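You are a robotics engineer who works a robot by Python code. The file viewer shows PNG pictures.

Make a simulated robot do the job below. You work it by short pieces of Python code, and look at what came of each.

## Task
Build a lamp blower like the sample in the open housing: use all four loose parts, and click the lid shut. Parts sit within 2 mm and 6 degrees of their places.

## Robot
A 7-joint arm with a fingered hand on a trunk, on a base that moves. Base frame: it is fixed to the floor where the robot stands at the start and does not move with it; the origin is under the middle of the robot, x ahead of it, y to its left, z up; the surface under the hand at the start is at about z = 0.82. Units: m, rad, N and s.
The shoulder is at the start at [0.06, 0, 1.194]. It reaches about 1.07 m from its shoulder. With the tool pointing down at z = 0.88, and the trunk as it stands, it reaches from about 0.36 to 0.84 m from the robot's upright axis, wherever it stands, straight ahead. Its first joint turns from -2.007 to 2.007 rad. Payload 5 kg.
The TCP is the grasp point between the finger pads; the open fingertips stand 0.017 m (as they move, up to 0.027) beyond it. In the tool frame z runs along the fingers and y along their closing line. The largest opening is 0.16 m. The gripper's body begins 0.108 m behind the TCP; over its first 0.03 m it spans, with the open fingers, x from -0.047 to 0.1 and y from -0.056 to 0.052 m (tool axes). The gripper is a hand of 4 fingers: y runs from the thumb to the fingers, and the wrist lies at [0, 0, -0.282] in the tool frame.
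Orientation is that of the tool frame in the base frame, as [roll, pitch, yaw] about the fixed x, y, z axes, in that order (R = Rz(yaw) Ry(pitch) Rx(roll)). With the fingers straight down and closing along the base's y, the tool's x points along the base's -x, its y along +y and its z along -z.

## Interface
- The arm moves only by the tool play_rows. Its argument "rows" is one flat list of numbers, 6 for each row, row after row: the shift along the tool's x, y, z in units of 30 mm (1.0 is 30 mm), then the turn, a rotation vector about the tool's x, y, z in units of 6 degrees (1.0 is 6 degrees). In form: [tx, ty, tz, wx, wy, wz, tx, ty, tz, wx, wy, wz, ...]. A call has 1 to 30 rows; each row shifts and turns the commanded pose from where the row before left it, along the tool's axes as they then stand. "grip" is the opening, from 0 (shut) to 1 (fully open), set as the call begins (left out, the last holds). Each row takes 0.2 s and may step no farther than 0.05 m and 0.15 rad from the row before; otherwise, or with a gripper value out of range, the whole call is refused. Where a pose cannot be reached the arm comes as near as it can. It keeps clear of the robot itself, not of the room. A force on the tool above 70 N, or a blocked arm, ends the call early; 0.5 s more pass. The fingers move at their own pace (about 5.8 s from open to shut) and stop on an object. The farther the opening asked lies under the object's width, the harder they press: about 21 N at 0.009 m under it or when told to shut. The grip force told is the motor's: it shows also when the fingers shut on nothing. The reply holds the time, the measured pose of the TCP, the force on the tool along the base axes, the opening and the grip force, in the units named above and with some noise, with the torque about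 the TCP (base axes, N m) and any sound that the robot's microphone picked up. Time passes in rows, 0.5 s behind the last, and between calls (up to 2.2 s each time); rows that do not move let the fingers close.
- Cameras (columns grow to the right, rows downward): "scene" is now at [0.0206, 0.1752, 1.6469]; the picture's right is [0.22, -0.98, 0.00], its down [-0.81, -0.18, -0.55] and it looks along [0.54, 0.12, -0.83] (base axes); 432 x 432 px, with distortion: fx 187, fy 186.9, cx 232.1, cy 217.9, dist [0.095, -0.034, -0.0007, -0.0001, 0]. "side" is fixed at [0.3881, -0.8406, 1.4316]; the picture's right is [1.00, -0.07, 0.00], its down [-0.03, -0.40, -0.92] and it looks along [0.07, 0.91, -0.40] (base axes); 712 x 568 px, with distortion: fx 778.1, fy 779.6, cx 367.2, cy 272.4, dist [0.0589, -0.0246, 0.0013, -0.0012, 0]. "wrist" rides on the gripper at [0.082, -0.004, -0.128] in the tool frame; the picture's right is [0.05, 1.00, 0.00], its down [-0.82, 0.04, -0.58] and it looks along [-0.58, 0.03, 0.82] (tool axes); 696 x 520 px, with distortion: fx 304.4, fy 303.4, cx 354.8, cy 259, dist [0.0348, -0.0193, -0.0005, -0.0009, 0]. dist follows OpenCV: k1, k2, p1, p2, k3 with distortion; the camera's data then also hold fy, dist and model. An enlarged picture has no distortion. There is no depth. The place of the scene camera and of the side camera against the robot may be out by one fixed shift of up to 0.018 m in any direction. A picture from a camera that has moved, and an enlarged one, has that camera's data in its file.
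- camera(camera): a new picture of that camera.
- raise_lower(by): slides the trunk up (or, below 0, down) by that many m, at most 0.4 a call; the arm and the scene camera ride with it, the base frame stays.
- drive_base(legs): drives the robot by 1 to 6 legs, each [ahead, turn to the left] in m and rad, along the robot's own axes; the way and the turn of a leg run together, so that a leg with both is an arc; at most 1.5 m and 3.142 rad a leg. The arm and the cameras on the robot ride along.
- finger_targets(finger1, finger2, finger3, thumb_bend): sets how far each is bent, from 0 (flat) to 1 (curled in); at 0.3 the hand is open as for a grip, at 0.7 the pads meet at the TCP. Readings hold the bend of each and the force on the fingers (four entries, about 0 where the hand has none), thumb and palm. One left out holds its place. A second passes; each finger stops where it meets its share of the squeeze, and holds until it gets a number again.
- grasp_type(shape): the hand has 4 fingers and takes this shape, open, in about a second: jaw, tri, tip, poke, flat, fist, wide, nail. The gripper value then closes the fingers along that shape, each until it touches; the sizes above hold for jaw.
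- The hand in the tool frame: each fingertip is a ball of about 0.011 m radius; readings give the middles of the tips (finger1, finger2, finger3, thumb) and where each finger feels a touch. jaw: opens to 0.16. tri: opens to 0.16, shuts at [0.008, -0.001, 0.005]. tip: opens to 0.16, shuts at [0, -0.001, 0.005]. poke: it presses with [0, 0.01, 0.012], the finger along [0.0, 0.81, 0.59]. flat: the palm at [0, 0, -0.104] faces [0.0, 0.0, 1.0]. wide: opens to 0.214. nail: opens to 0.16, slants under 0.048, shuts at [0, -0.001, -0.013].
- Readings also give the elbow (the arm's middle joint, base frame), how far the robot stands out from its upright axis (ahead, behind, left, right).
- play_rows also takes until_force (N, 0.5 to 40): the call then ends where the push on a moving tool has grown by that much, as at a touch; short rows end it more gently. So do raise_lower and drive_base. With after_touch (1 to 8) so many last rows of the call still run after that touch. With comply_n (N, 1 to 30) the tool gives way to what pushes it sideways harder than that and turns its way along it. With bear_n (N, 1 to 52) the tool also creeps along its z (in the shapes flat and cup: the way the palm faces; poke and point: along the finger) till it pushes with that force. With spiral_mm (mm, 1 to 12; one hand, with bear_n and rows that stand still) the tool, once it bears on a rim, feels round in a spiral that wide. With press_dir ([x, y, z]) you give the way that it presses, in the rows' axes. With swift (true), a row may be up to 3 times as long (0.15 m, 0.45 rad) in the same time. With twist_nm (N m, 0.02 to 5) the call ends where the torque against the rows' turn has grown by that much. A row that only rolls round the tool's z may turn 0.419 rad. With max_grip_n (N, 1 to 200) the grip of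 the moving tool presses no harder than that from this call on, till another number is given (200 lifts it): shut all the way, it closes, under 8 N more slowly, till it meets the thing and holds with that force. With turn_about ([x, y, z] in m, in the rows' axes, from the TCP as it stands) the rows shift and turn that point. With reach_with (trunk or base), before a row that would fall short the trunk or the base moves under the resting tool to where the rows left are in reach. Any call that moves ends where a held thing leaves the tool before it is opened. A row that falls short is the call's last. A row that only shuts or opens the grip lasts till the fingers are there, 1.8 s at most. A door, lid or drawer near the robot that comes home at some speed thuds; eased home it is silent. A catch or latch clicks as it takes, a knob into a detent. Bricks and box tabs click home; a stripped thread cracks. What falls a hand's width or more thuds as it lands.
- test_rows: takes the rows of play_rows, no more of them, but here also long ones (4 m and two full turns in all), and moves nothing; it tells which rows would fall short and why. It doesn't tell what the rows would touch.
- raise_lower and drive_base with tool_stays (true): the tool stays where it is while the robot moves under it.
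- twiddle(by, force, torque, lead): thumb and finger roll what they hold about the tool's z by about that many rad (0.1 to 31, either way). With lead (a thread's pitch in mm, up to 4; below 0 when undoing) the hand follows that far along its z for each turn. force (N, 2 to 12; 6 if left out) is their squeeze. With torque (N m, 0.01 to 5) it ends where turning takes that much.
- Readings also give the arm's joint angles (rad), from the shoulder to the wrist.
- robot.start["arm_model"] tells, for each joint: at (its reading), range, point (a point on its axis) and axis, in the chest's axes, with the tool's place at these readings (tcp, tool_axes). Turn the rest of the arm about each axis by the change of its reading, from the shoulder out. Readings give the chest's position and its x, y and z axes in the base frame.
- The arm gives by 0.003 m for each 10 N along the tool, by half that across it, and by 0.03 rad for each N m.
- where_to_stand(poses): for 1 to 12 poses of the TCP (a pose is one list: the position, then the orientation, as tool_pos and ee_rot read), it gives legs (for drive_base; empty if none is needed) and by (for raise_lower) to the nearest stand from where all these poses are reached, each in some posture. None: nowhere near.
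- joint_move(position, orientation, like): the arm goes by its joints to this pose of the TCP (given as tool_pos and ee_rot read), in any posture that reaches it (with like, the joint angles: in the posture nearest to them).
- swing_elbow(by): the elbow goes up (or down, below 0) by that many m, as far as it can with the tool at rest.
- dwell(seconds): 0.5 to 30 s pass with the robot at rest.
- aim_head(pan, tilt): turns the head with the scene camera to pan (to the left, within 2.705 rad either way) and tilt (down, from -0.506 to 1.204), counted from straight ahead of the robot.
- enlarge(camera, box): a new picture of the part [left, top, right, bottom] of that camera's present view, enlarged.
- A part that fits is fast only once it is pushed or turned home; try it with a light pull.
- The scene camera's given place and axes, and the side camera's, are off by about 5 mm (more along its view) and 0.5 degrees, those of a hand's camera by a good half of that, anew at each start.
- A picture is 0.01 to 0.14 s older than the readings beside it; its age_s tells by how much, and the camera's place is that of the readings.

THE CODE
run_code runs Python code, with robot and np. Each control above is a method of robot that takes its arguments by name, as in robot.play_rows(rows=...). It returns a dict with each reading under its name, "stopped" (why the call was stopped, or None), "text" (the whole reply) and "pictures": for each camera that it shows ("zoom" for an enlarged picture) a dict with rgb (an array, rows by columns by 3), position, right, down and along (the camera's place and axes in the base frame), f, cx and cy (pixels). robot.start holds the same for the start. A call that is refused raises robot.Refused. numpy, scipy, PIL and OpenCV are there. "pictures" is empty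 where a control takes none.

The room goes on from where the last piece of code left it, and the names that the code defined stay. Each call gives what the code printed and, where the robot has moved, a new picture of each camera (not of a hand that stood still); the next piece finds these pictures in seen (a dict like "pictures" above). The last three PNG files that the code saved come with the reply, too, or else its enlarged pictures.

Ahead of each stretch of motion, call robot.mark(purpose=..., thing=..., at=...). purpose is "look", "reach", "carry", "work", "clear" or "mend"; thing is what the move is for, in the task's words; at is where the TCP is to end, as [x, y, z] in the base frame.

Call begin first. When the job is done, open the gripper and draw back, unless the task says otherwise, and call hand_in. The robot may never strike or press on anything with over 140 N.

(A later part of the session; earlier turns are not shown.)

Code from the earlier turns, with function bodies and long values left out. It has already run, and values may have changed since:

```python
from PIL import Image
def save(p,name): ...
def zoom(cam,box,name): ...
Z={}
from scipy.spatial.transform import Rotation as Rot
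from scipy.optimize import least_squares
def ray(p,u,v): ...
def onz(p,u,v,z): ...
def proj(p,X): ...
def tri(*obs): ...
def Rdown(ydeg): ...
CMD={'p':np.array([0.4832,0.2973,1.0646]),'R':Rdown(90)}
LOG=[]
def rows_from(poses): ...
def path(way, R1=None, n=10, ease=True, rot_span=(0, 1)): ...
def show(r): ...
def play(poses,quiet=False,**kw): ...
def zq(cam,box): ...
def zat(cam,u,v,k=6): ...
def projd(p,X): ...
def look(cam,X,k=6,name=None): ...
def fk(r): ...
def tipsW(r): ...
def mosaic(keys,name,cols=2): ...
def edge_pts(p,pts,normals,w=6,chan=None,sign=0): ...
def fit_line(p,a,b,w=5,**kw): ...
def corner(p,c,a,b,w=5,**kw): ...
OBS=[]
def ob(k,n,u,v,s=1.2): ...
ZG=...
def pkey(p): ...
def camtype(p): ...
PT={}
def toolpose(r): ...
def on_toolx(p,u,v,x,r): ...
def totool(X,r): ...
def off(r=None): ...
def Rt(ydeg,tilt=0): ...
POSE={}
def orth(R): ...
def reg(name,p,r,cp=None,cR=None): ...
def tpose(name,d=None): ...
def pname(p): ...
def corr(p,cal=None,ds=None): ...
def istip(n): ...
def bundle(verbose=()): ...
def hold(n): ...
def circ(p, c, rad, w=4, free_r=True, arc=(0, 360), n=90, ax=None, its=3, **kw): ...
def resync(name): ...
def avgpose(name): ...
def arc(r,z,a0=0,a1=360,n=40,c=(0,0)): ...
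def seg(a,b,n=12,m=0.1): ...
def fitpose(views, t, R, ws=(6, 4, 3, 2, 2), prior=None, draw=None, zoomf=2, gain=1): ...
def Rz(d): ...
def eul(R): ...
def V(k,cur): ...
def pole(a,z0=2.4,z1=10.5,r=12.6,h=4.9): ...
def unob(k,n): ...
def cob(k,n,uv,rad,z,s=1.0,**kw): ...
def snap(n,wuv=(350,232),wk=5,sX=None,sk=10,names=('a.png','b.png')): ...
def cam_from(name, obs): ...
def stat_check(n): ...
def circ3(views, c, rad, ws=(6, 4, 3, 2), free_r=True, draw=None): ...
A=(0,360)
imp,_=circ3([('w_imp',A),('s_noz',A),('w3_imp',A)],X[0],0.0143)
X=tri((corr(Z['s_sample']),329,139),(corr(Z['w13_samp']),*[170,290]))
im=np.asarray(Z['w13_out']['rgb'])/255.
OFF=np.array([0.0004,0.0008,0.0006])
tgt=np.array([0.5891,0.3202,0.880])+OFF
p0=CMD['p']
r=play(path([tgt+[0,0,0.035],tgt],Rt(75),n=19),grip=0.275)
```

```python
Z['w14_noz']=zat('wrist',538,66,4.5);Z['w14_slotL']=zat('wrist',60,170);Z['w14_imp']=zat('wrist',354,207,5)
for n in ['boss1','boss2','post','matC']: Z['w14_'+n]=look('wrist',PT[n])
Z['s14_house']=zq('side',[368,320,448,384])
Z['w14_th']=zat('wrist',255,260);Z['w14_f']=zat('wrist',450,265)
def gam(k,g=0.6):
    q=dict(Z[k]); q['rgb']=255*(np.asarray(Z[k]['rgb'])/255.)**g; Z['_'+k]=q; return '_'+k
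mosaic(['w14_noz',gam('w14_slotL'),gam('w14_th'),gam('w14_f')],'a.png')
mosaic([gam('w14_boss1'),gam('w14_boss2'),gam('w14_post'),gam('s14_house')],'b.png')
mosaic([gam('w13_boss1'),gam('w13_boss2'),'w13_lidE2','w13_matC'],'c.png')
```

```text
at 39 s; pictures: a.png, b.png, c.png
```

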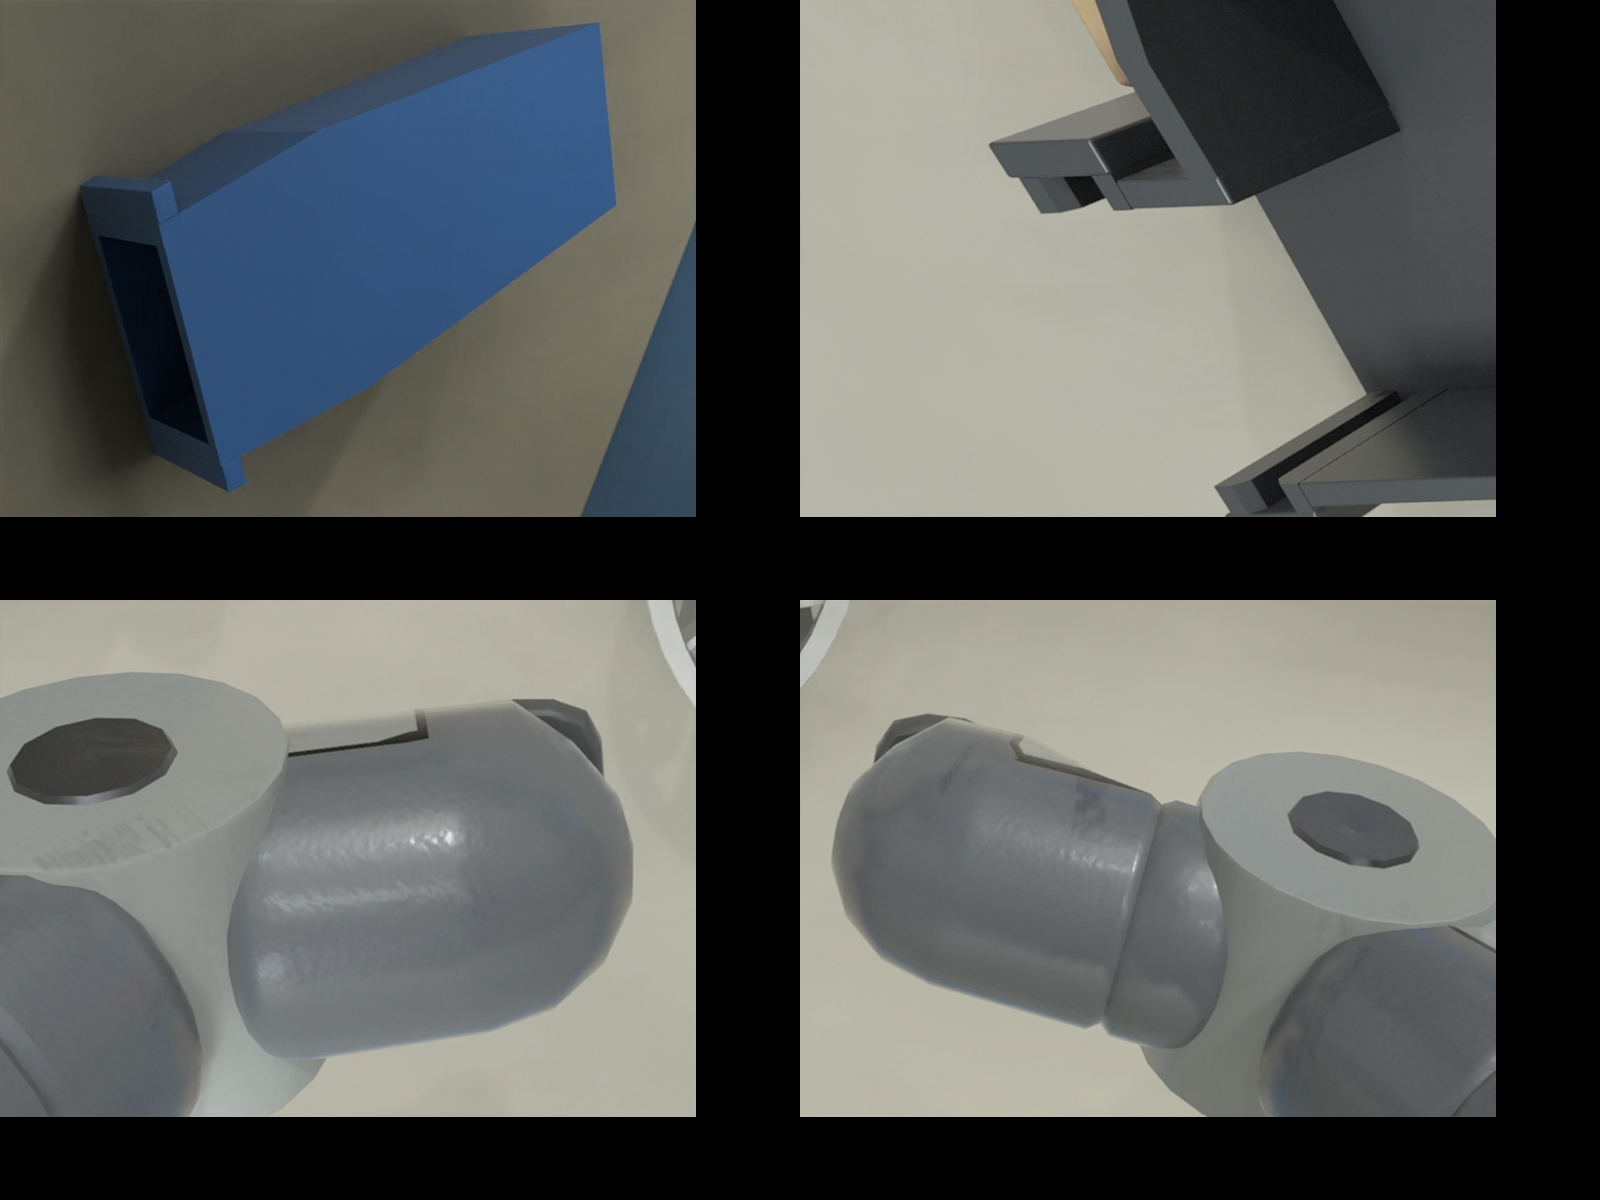

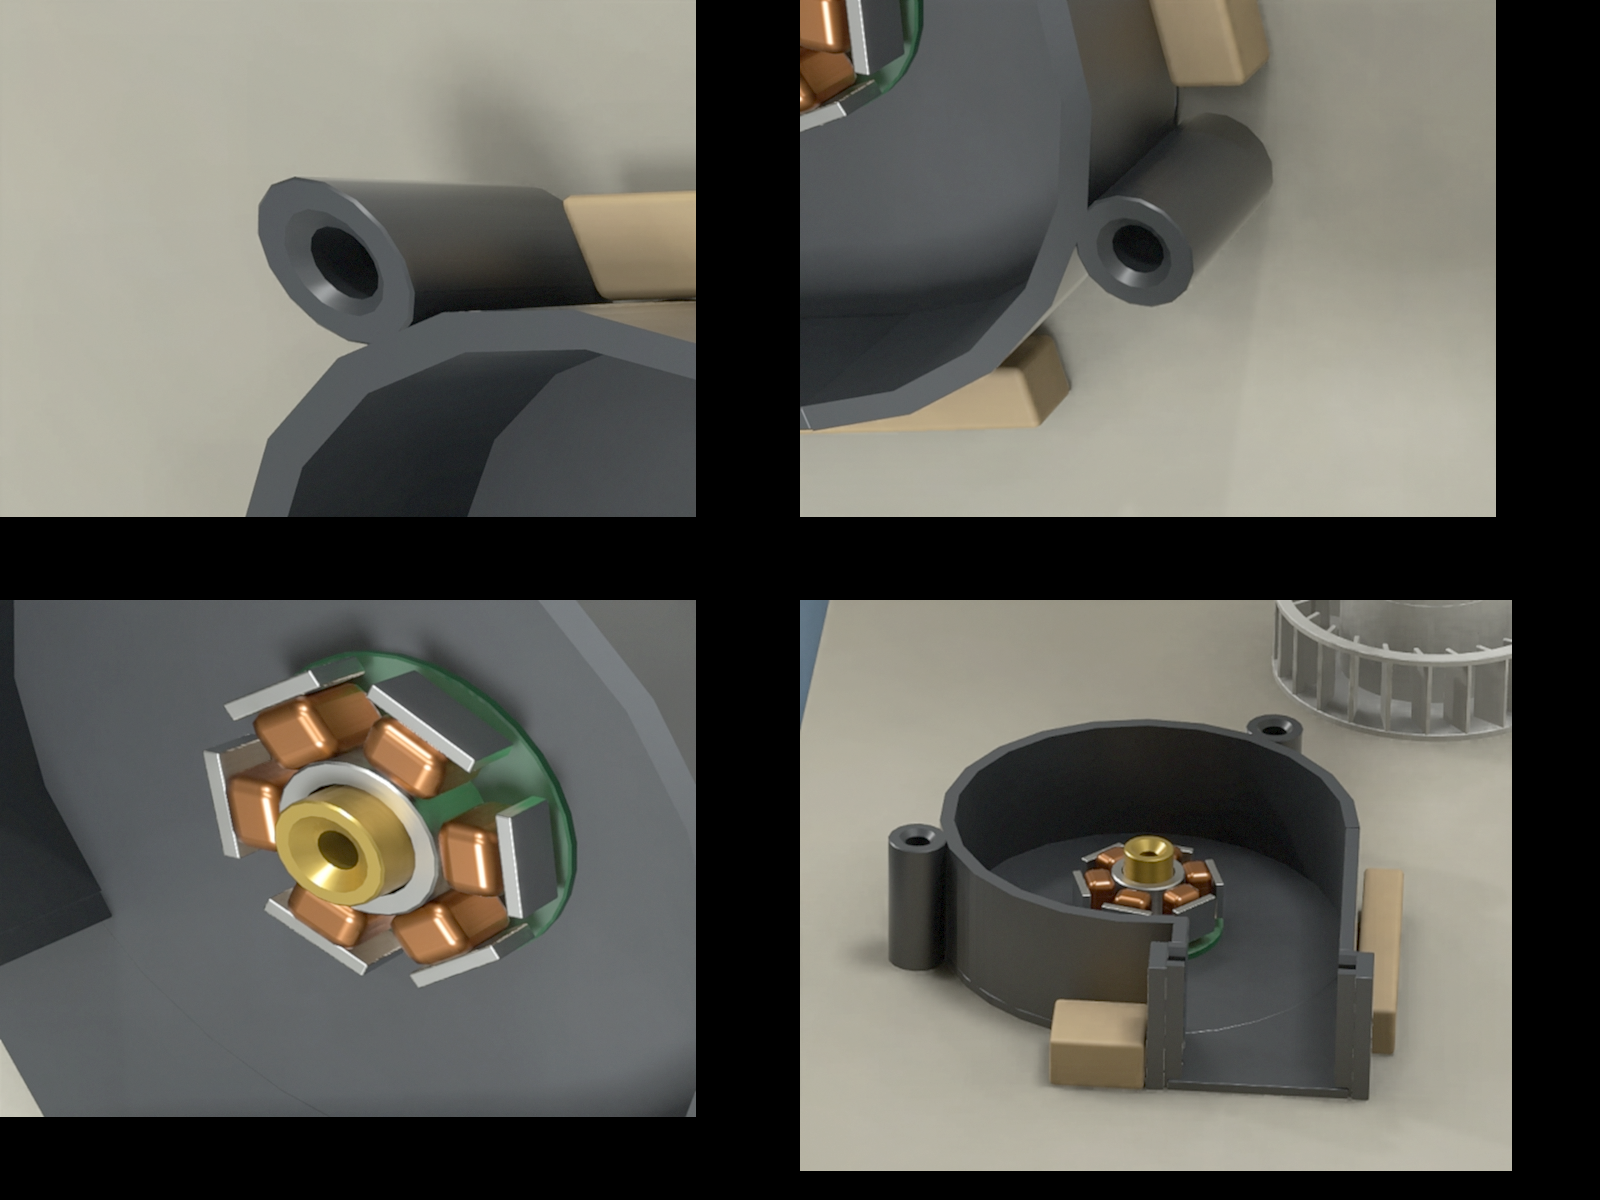

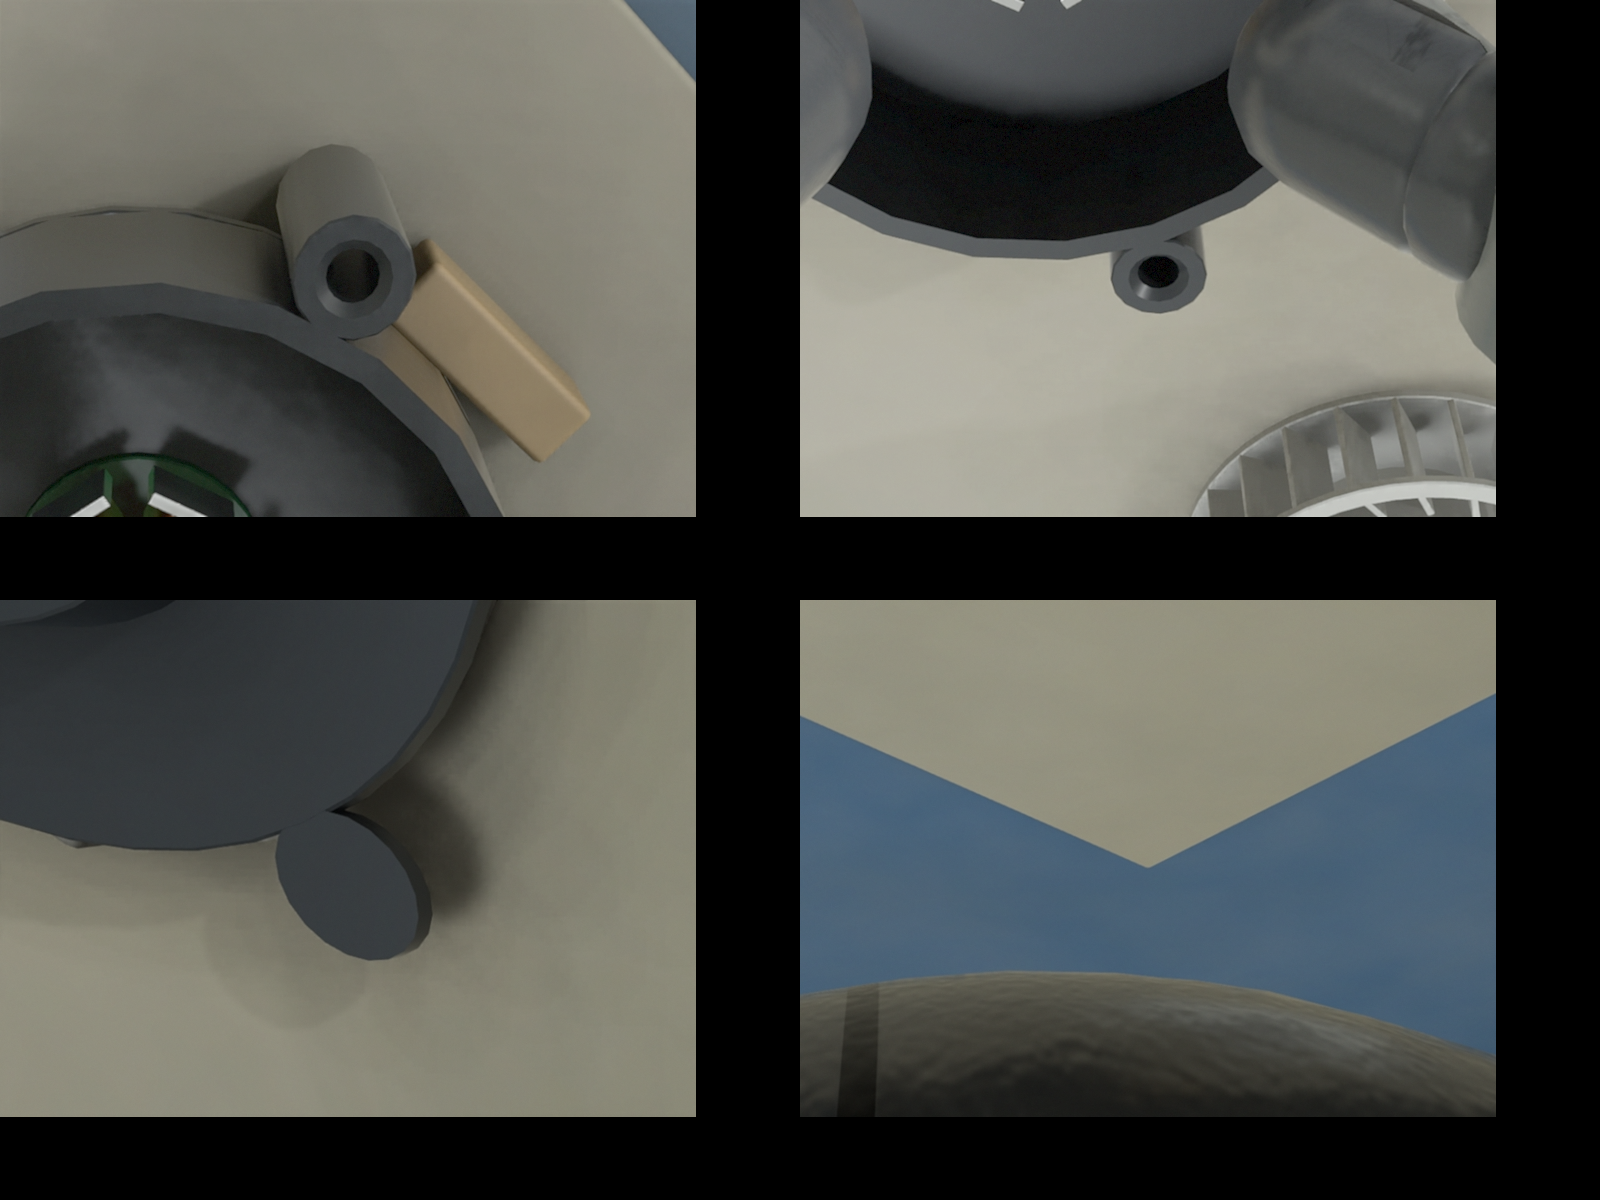

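```python
for n in ['4','6','7','8','10','11','12']:
    if n in POSE: POSE[n]['skip']=True
OBS[:]=[o for o in OBS if not o[0].startswith('w4_')]
zb=0.8502
cob('w13_boss1','boss1b',(354,277),0.0051,zb,w=3);cob('w13_boss2','boss2b',(359,276),0.0051,zb,w=3,arc=(-70,130));cob('w13','postb',(342,223),0.0043,.8441,w=3,s=1.5)
cob('w13_lidE2','lidE2',(347,286),0.0052,.8364,w=3,arc=(-90,130));ob('w13_matC','matC',348,268)
cob('w14_boss1','boss1b',(336,261),0.0051,zb,w=3);cob('w14_boss2','boss2b',(335,251),0.0051,zb,w=3);cob('w14_post','postb',(327,251),0.0039,.8441,w=2,s=2)
ob('s14_house','boss1b',116,237);ob('s14_house','boss2b',475,127);cob('s14_house','postb',(349,249),0.0044,.8441,w=3,s=1.5)
ob('w14_noz','nzF1',151,190,2);ob('w14_noz','nzF2',229.5,491,2);ob('w14_noz','nzT1',598.5,23,2);ob('w14_noz','nzT2',616,205,2);ob('w14_noz','nzB1',81,186,2);ob('w14_noz','nzB2',153,453,2)
for k in ['w_imp','s_noz','w3_imp','w13_imp','w14_imp']:
    c=imp
    for w in (10,6): c=circ(Z[k],c,0.0144,w=w,free_r=False,sign=-1)[0]
    cob(k,'imp',proj(corr(Z[k]),imp if k in('w_imp','s_noz','w3_imp') else c),0.0144,imp[2],w=3,s=1.5)
for k in ['w_imp','s_noz','w3_imp','w13_imp','w14_imp']:
    c=np.r_[imp[:2],.8429]
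    for w in (8,5): c=circ(Z[k],c,0.0289,w=w,free_r=False,sign=-1)[0]
    cob(k,'impS',proj(corr(Z[k]),c),0.0289,.8429,w=3,sign=-1)
ZG['rim']+=['boss1b','boss2b'];ZG['post']=['post','postb']
_bundle=bundle
def bundle(v=()):
    sk={n:POSE.pop(n) for n in list(POSE) if POSE[n].get('skip') or not any(pname(Z[o[0]])==n for o in OBS)}
    try: _bundle(v)
    finally: POSE.update(sk)
bundle(['post','postb','boss1b','boss2b','imp','impS','nzF1','nzF2','nzT1','nzT2','lidE1','lidE2'])
t,R=tpose('14');print(eul(R),eul(CMD['R']),R.T@(PT['impS']-t))
```

```text
w13_boss1 boss1b [0.4838 0.2195 0.8502] 5.13 0.025 [353.3595 278.4567]
w13_boss2 boss2b [0.5513 0.2552 0.8502] 5.13 0.028 [358.2489 275.913 ]
w13 postb [0.525  0.2235 0.8441] 4.29 0.075 [342.8346 223.2214]
w13_lidE2 lidE2 [0.524  0.0975 0.8364] 5.17 0.019 [346.9991 286.9172]
w14_boss1 boss1b [0.4826 0.2196 0.8502] 5.13 0.023 [336.5322 262.8055]
w14_boss2 boss2b [0.5502 0.2552 0.8502] 5.13 0.024 [334.2177 251.6416]
w14_post postb [0.5237 0.2232 0.8441] 4.13 0.016 [327.5077 253.7737]
s14_house postb [0.5245 0.2229 0.8441] 4.47 0.079 [348.2038 248.4742]
w_imp imp [0.5892 0.3201 0.853 ] 14.45 0.007 [336.7927 328.8642]
s_noz imp [0.589  0.3202 0.853 ] 14.43 0.002 [503.4761 304.2637]
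w3_imp imp [0.5891 0.3204 0.853 ] 14.4 0.026 [368.7785 217.7654]
w13_imp imp [0.5898 0.3208 0.853 ] 14.6 0.08 [358.9738 337.363 ]
w14_imp imp [0.5889 0.32   0.853 ] 14.62 0.147 [342.7924 336.6871]
w_imp impS [0.5891 0.3201 0.8429] 28.9 0.035 [334.4965 297.4319]
s_noz impS [0.589  0.3201 0.8429] 28.9 0.002 [501.7619 346.9345]
w3_imp impS [0.5891 0.3204 0.8429] 28.8 0.038 [350.0668 211.0062]
w13_imp impS [0.5895 0.3206 0.8429] 28.93 0.032 [346.1074 273.3723]
w14_imp impS [0.5884 0.3203 0.8429] 28.93 0.033 [344.504  291.6767]
w [ 0.13 -2.31  0.38 -2.55  3.77  2.9 ] sd [0.4 0.3 0.5 1.  1.3 1.6]
s [  1.42 -10.22  -1.57   0.16  -6.31  -0.96] sd [2.2 1.2 2.2 0.9 1.8 1.2]
cmd [-0.08  0.43 -0.11  0.34  0.24  0.14] sd [0.4 0.4 0.4 0.8 0.8 0.8]
cam [-0.27  0.14 -0.08  0.29 -0.34 -0.09] sd [0.3 0.3 0.3 0.6 0.6 0.6]
rms 0.39597332474301405
  big ('w1_f2', 'f2_1') [-10.5968   1.0087]
post [0.5249 0.2228 0.844 ] [0.4 0.4 0.3]
postb [0.5246 0.2233 0.844 ] [0.4 0.5 0.3]
boss1b [0.4835 0.2195 0.85  ] [0.4 0.5 0.3]
boss2b [0.5511 0.2553 0.85  ] [0.4 0.4 0.3]
imp [0.5891 0.3204 0.8533] [0.4 0.4 0.4]
impS [0.5891 0.3205 0.8429] [0.4 0.4 0.3]
nzF1 [0.5231 0.3959 0.8475] [0.5 0.5 0.4]
nzF2 [0.5527 0.4056 0.8475] [0.5 0.5 0.4]
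nzT1 [0.5185 0.4353 0.8475] [0.5 0.5 0.4]
nzT2 [0.5335 0.4402 0.8475] [0.5 0.5 0.4]
lidE1 [0.4557 0.062  0.8363] [0.6 0.6 0.3]
lidE2 [0.5237 0.0974 0.8363] [0.5 0.5 0.3]
pose 0 [0.4834 0.297  1.0646] ('read', array([ 0.3, -0.3,  0. ]), array([-0.2,  0. ,  0. ])) ('cmd', array([-0.2,  0.3,  0. ]), array([-0.8,  0. ,  0.6])) ('cam', array([-0.4,  0.3, -0.2]), array([ 0.7, -1.1, -0.4]))
pose 1 [0.7159 0.2724 0.8748] ('read', array([-0.5,  0.1,  0. ]), array([-0.2,  0.7,  0.6])) ('cmd', array([0.1, 0.6, 0.2]), array([ 2.4, -0.1, -0.2])) ('cam', array([ 0.5, -0.2,  0.2]), array([-0.5, -0.9, -0.1]))
pose 2 [0.7094 0.2754 0.8458] ('read', array([ 0.4, -0.1, -0.5]), array([-0.4, -1.3,  0.3])) ('cmd', array([-0.2,  0.1, -0.4]), array([2.7, 1.9, 0.5])) ('cam', array([ 0.2, -0.2,  0.6]), array([-0.6, -0.1, -0.7]))
pose 3 [0.6695 0.3163 0.8622] ('read', array([-0.3, -0.7, -0.9]), array([ 1. , -1.2, -1.4])) ('cmd', array([-0.2,  0.9, -0.4]), array([-1.3,  0.1,  0.1])) ('cam', array([-0.2,  1.1, -0.2]), array([-0.1,  0.7,  1.1]))
pose 5 [0.6673 0.3167 0.871 ] ('read', array([-0.6,  0.7,  0. ]), array([ 0.2, -0.7, -0.5])) ('cmd', array([  1.6,   0.8, -25.2]), array([-2.1,  0.6,  1. ])) ('cam', array([-0.1, -0.5, -0.5]), array([0.1, 0.8, 0. ]))
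pose 9 [0.5237 0.2251 0.8969] ('read', array([ 0.1, -0.3, -0.1]), array([-2. ,  1.3,  0.7])) ('cmd', array([1. , 0.4, 0.1]), array([-1.7, -8.8,  1.3])) ('cam', array([-0.8,  0.3,  0.2]), array([ 1.4, -1.2,  0.1]))
pose 13 [0.5243 0.2249 0.8769] ('read', array([0.5, 0.1, 0.1]), array([-1.2,  0.4,  1.5])) ('cmd', array([0.2, 0.8, 0.3]), array([-1.5,  7.5,  1.1])) ('cam', array([-0.2,  0.5, -0.2]), array([ 1.7, -0.6, -1. ]))
pose 14 [0.5885 0.3196 0.8804] ('read', array([0. , 0.3, 0.7]), array([ 0.1,  0.7, -1.6])) ('cmd', array([1. , 1.4, 0.2]), array([ 6.8,  4.1, -2.7])) ('cam', array([-1.6, -0. , -0.5]), array([ 0.6, -1. ,  0. ]))
[-179.68    0.33  165.16] [180.   0. 165.] [-0.0001  0.0012  0.0375]
at 39 s; pictures: none, as the robot has not moved
```

```python
R119=Rt(119);CMD['R']=CMD['R']@(R119.T@Rot.from_rotvec([-0.0015,-0.007,0]).as_matrix()@R119)
def toolx(k,u,v,x=0):
    o,d=ray(corr(Z[k]),u,v); t,R=tpose(pname(Z[k])); o=R.T@(o-t); d=R.T@d; return (o+d*(x-o[0])/d[0])
a,b=toolx('w14',245,313),toolx('w14',450,320);print(a,b)
ym=(a[1]+b[1])/2
R1=Rt(75)
OFF=np.array([0.0004,0.0009,0.0002])
tgt=PT['impS']-R1@[0,ym,0]+OFF
robot.mark(purpose='reach',thing='impeller',at=[0.589,0.321,0.8415])
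ps=path([np.r_[tgt[:2],0.865],np.r_[tgt[:2],0.845]],R1,n=8,ease=False)+[(np.r_[tgt[:2],z],R1) for z in (0.8432,0.8422,0.8416)]
r=play(ps,until_force=3)
snap('15',(350,245),3,imp,8)
```

```text
[ 0.    -0.022 -0.012] [ 0.      0.0216 -0.0116]
stopped None
t 41.3
tool_pos [0.5887, 0.3217, 0.8407]
ee_rot [3.14, 0.001, 2.886]
contact_force [-0.1, -0.3, 1.9]
ft_torque [0.02, -0.02, -0.03]
finger_gap 0.0426
finger_force 0.1
bend [0.02, 0.64, 0.01, 0.5]
finger forces [0.1, 1.3, 0.0, 0.0, 0.5, 0.0]
fingertips [[0.0298, 0.1242, -0.0143], [0.0, 0.0319, -0.0126], [-0.0301, 0.1253, -0.0149], [0.0004, -0.0352, -0.014]]
joint angles [-0.443, 0.929, 0.148, 1.511, -0.398, 0.829, -0.86]
touch [None, [0.001, 0.0256, -0.0011], None, [0.0042, -0.0252, -0.0005]]
joints allow a turn about the tool's z of [5.061, -2.443]
cmd [0.5895 0.3216 0.8416]
at 41 s; pictures: scene, wrist, side, a.png, b.png
```

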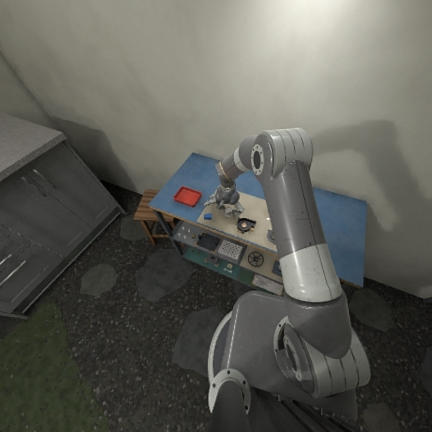

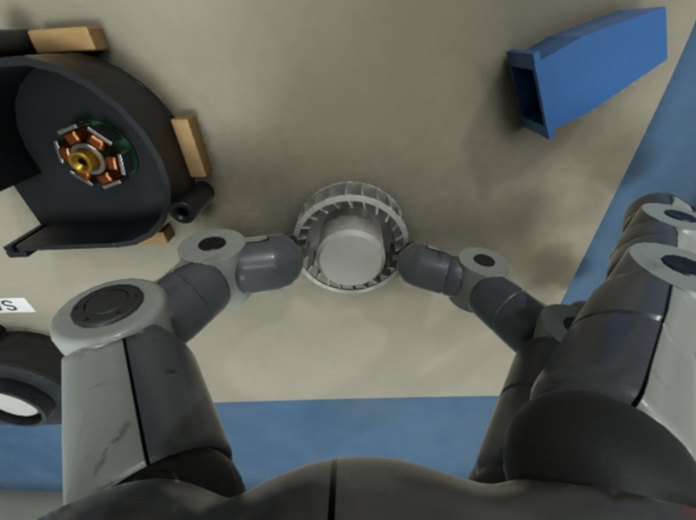

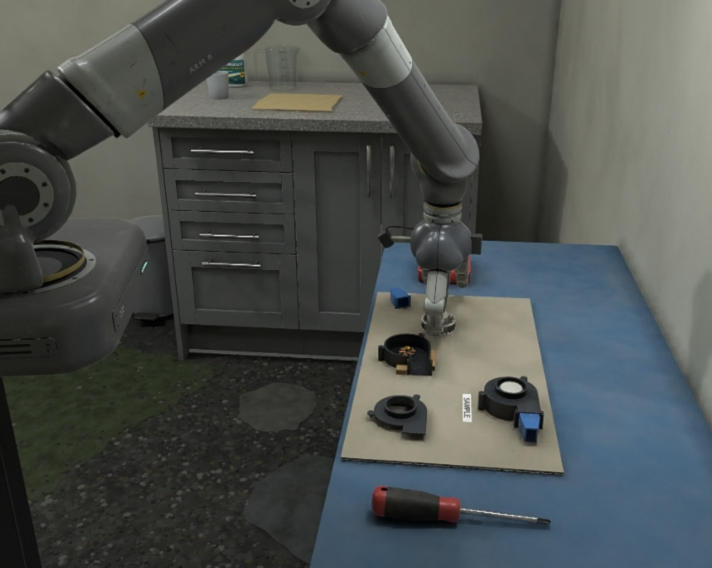

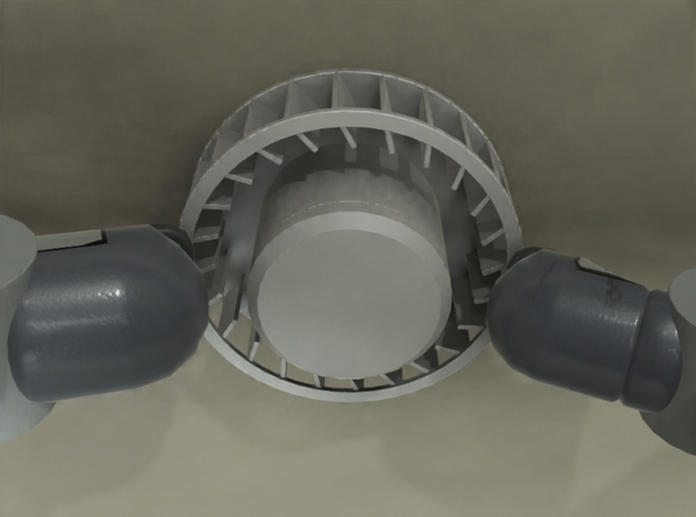

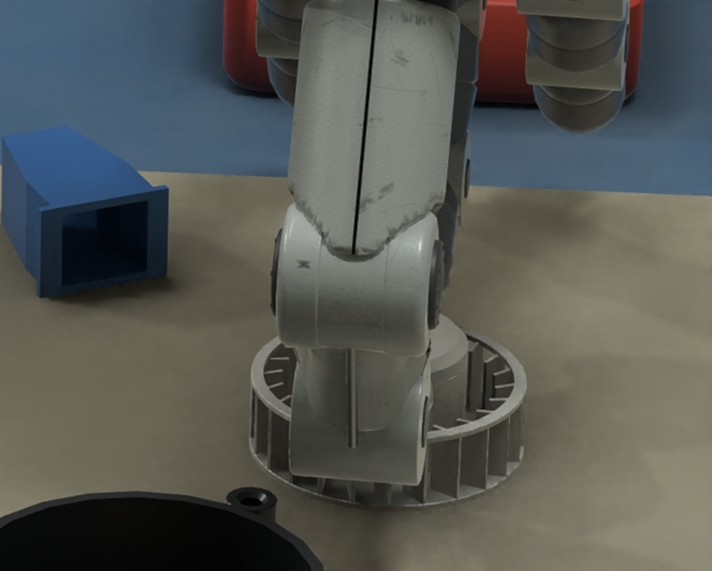

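```python
r=play(hold(3),grip=0.0,max_grip_n=8)
snap('16',(350,245),3,imp,8)
```

```text
stopped None
t 43.2
tool_pos [0.5888, 0.3216, 0.8404]
ee_rot [3.142, 0.001, 2.886]
contact_force [-0.1, -0.4, 1.8]
ft_torque [-0.04, 0.03, 0.01]
finger_gap 0.0267
finger_force 8.5
bend [0.19, 0.7, 0.19, 0.53]
finger forces [0.0, 6.2, 0.0, 0.0, 5.5, 0.0]
fingertips [[0.0307, 0.1059, 0.0], [0.0005, 0.0232, -0.0127], [-0.0298, 0.1048, 0.0], [0.0001, -0.0272, -0.014]]
joint angles [-0.443, 0.929, 0.147, 1.511, -0.398, 0.831, -0.86]
mean force [0.03, 0.43, 2.21]
touch [None, [-0.0007, 0.0151, -0.0103], None, [0.0007, -0.0179, -0.0093]]
joints allow a turn about the tool's z of [5.061, -2.443]
cmd [0.5895 0.3216 0.8416]
at 43 s; pictures: scene, wrist, side, a.png, b.png
```

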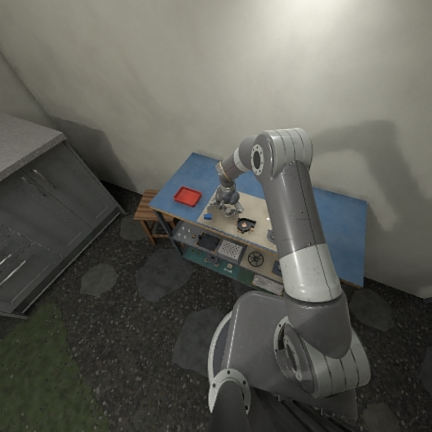

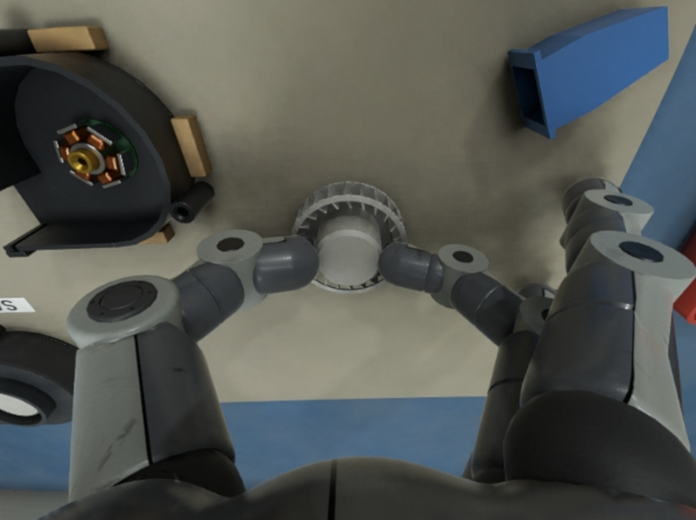

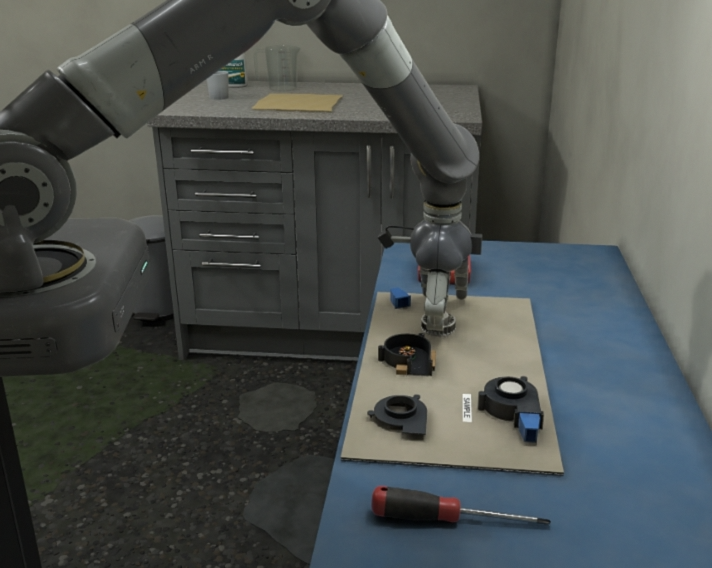

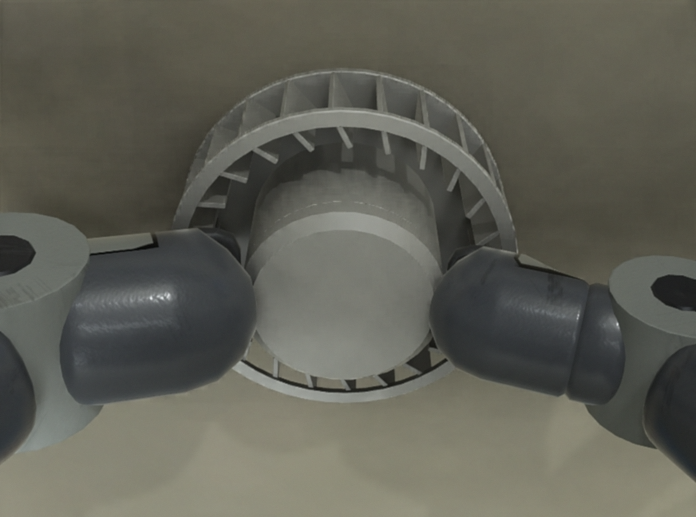

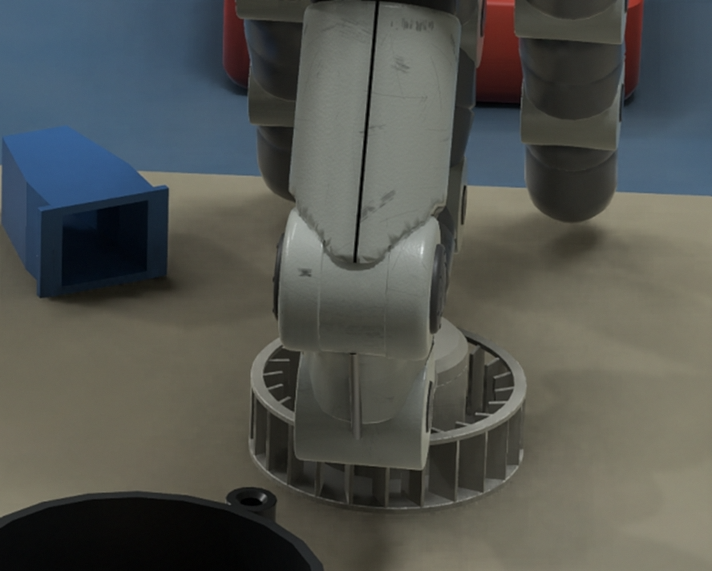

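```python
g0=LOG[-1]['finger_gap']
p0=CMD['p'].copy()
t,R=tpose('16'); c=circ(Z['w16'],PT['impS'],0.0289,w=8,free_r=False,sign=-1)[0]; HI=R.T@(c-t); print(HI)
tgt=PT['postb']-Rt(75)@[HI[0],HI[1],0]+OFF; tgt[2]=0.869
robot.mark(purpose='carry',thing='impeller',at=[float(tgt[0]),float(tgt[1]),0.849])
r=play([(p0+[0,0,z],CMD['R']) for z in (0.0015,0.004,0.007)])
if r['stopped'] is None and r['finger_gap']>g0-0.002 and r['finger forces'][1]>2:
    r=play(path([p0+[0,0,0.035],p0+[0,0,0.06],tgt+[0,0,0.025],tgt+[0,0,0.012],tgt],n=16))
snap('17',(350,235),2.5,PT['postb']+[0,0,.015],7)
```

```text
[ 0.0005 -0.001  -0.0024]
stopped None
t 44.3
tool_pos [0.5885, 0.3223, 0.8466]
ee_rot [3.14, 0.001, 2.886]
contact_force [-0.9, 0.2, 0.1]
ft_torque [0.01, 0.01, -0.01]
finger_gap 0.0232
finger_force 8.1
bend [0.22, 0.7, 0.22, 0.54]
finger forces [0.0, 5.6, 0.0, 0.0, 5.0, 0.1]
fingertips [[0.0289, 0.1009, 0.0006], [-0.0008, 0.0212, -0.0122], [-0.0302, 0.1, 0.001], [-0.0004, -0.0257, -0.0147]]
joint angles [-0.443, 0.916, 0.148, 1.515, -0.398, 0.838, -0.864]
touch [None, [-0.0023, 0.0151, -0.0045], None, [0.0028, -0.0173, -0.0026]]
joints allow a turn about the tool's z of [5.061, -2.443]
cmd [0.5895 0.3216 0.8486]
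at 44 s; pictures: scene, wrist, side, a.png, b.png
```

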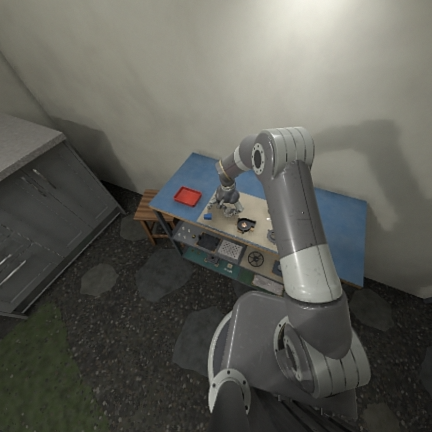

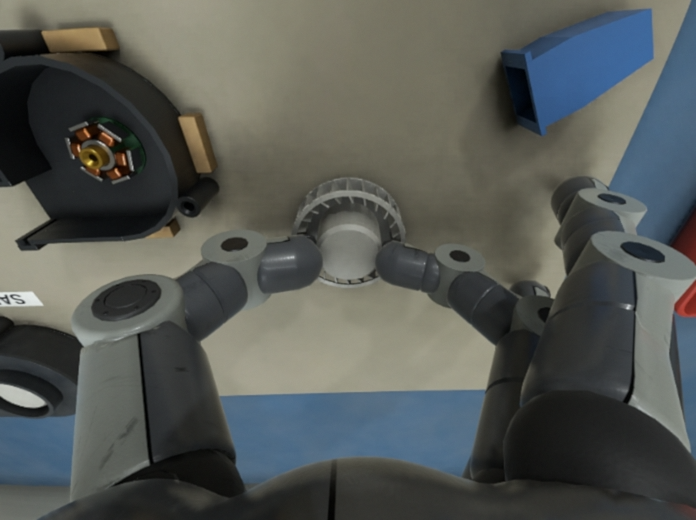

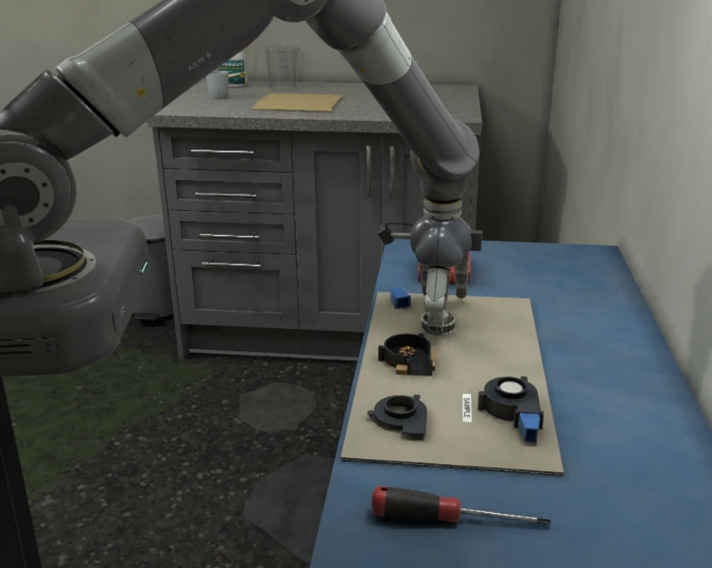

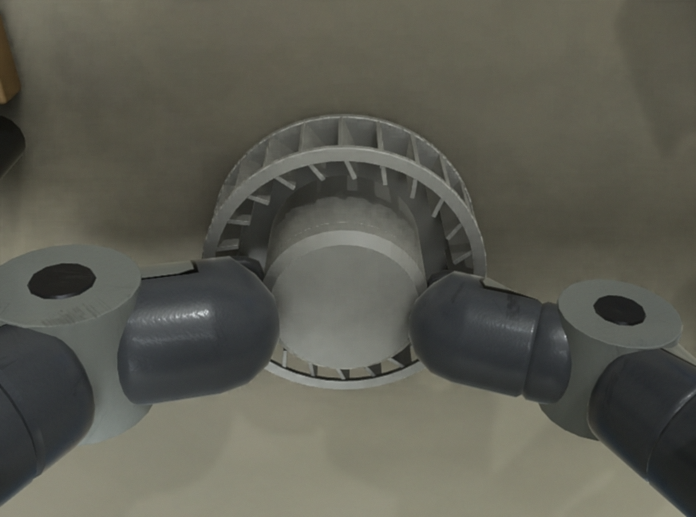

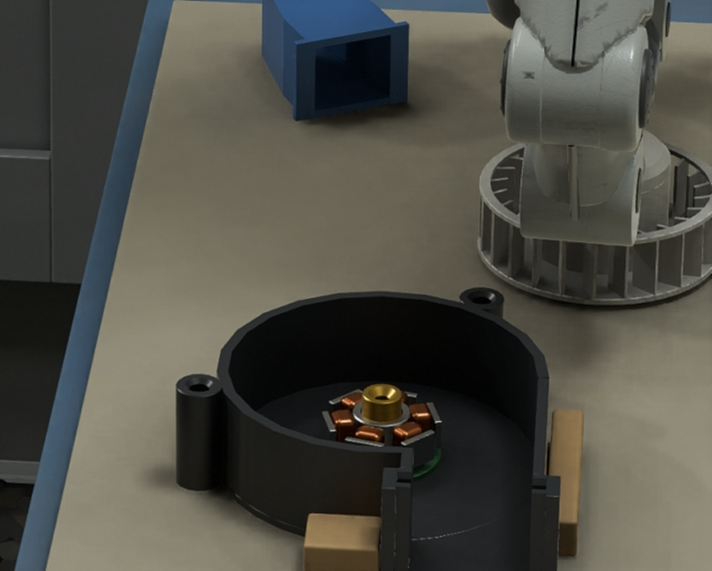

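```python
Z['s17i']=look('side',imp,8)
def imp_curves_w(h):  # h: heading of the camera from the impeller
    return [arc(28.9,16.8,h-65,h+65),arc(28.9,16.8,h+155,h+205,20),arc(28.9,0.9,h-65,h+65),arc(14.45,27.1,h-60,h+60),arc(16.35,25.1,h-60,h+60),arc(25.9,16.8,h-55,h+55)]
def imp_curves_s(): return [arc(28.9,16.8,140,205,30),arc(28.9,16.8,-40,30,30),arc(28.9,0.9,185,345,60)]
t,R=fitpose([V('w16',imp_curves_w(165)),V('s16',imp_curves_s())],np.r_[c[:2],0.8261],np.eye(3),prior=[.01,.01,.01,.2,.2,.001],draw='a.png');print(t,eul(R))
tt,RR=tpose('16');print(RR.T@(t-tt))
t,R=fitpose([V('w17',imp_curves_w(165)),V('s17i',imp_curves_s())],t+[0,0,.002],np.eye(3),ws=(8,6,4,3,2),prior=[.01,.01,.01,.2,.2,.001],draw='b.png');print(t,eul(R))
tt,RR=tpose('17');print(RR.T@(t-tt),tt)
```

```text
n [215, 111] median px 0.52
[0.5884 0.3201 0.8255] [-0.34 -0.    0.  ]
[-0.     -0.0013  0.015 ]
n [220, 111] median px 0.48
[0.5884 0.3207 0.826 ] [-0.15  0.35 -0.  ]
[-0.0001 -0.0013  0.0208] [0.5886 0.322  0.8468]
at 44 s; pictures: a.png, b.png
```

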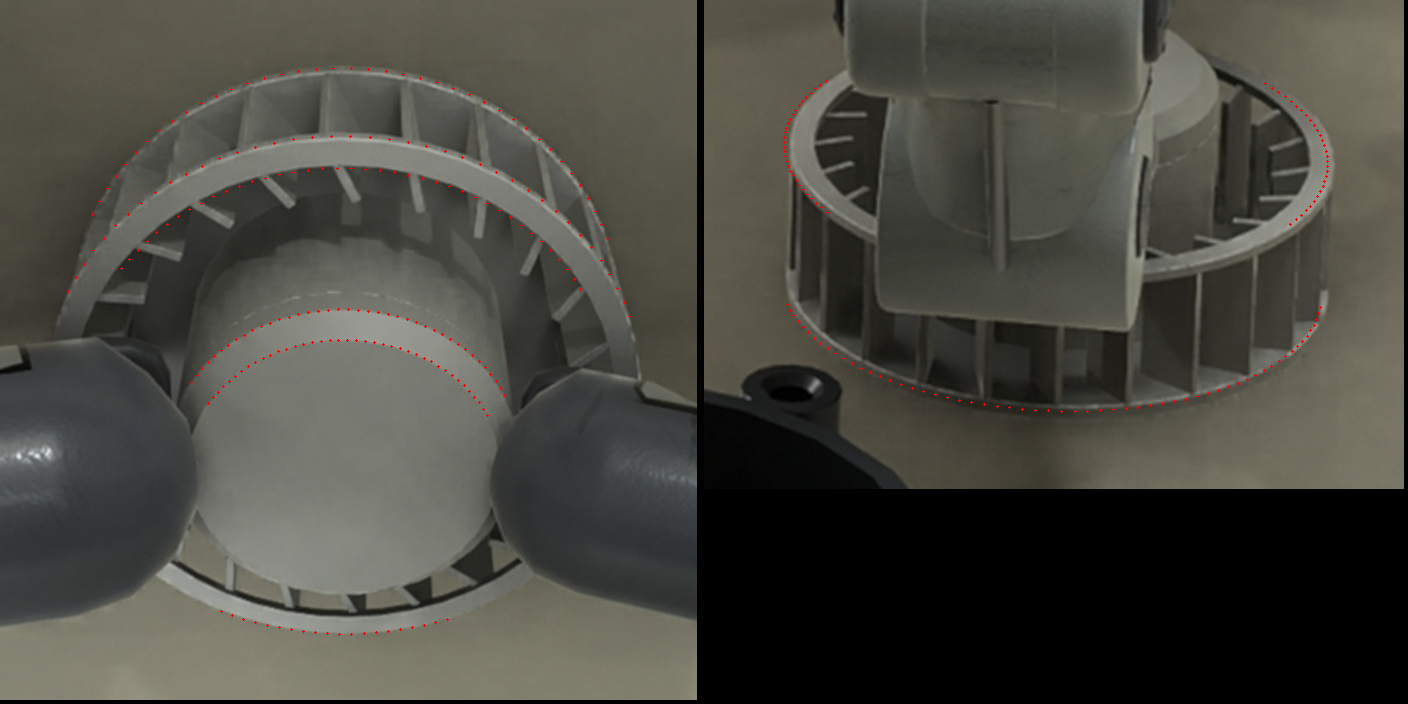

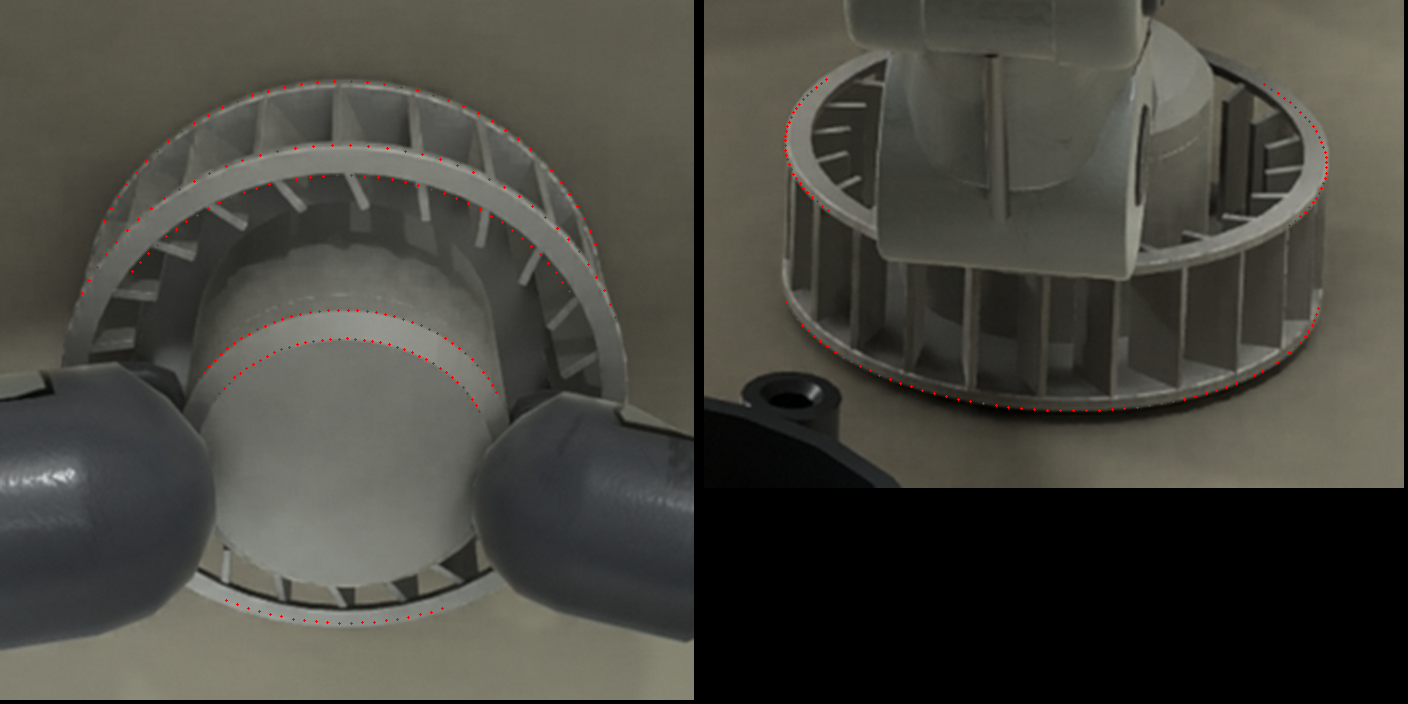

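```python
p0=CMD['p'].copy()
r=play([(p0+[0,0,z],CMD['R']) for z in (0.002,0.005,0.007)])
snap('18',(350,235),2.5,imp,8)
tt,RR=tpose('18')
t,R=fitpose([V('w18',imp_curves_w(165)),V('s18',imp_curves_s())],tt+RR@[0,-.0013,.021],np.eye(3),ws=(8,6,4,3,2),prior=[.01,.01,.01,.2,.2,.001],draw='c.png');print(t,eul(R))
print(RR.T@(t-tt),tt)
```

```text
stopped None
t 45.3
tool_pos [0.5888, 0.3221, 0.8542]
ee_rot [3.14, 0.001, 2.882]
contact_force [0.3, 0.3, 0.0]
ft_torque [-0.01, 0.01, -0.01]
finger_gap 0.0223
finger_force 8.2
bend [0.26, 0.7, 0.26, 0.54]
finger forces [0.0, 7.3, 0.1, 0.0, 6.7, 0.1]
fingertips [[0.0307, 0.0951, 0.0043], [-0.0005, 0.0222, -0.0119], [-0.0294, 0.095, 0.004], [0.0004, -0.0254, -0.0137]]
joint angles [-0.442, 0.904, 0.15, 1.517, -0.4, 0.852, -0.869]
touch [None, [-0.0018, 0.0148, -0.0028], None, [0.0025, -0.0172, -0.0018]]
joints allow a turn about the tool's z of [5.061, -2.443]
cmd [0.5895 0.3216 0.8556]
n [219, 113] median px 0.31
[0.5886 0.3202 0.8333] [0.11 0.19 0.  ]
[ 0.0001 -0.001   0.0205] [0.5889 0.3211 0.8538]
at 45 s; pictures: scene, wrist, side, a.png, b.png, c.png
```

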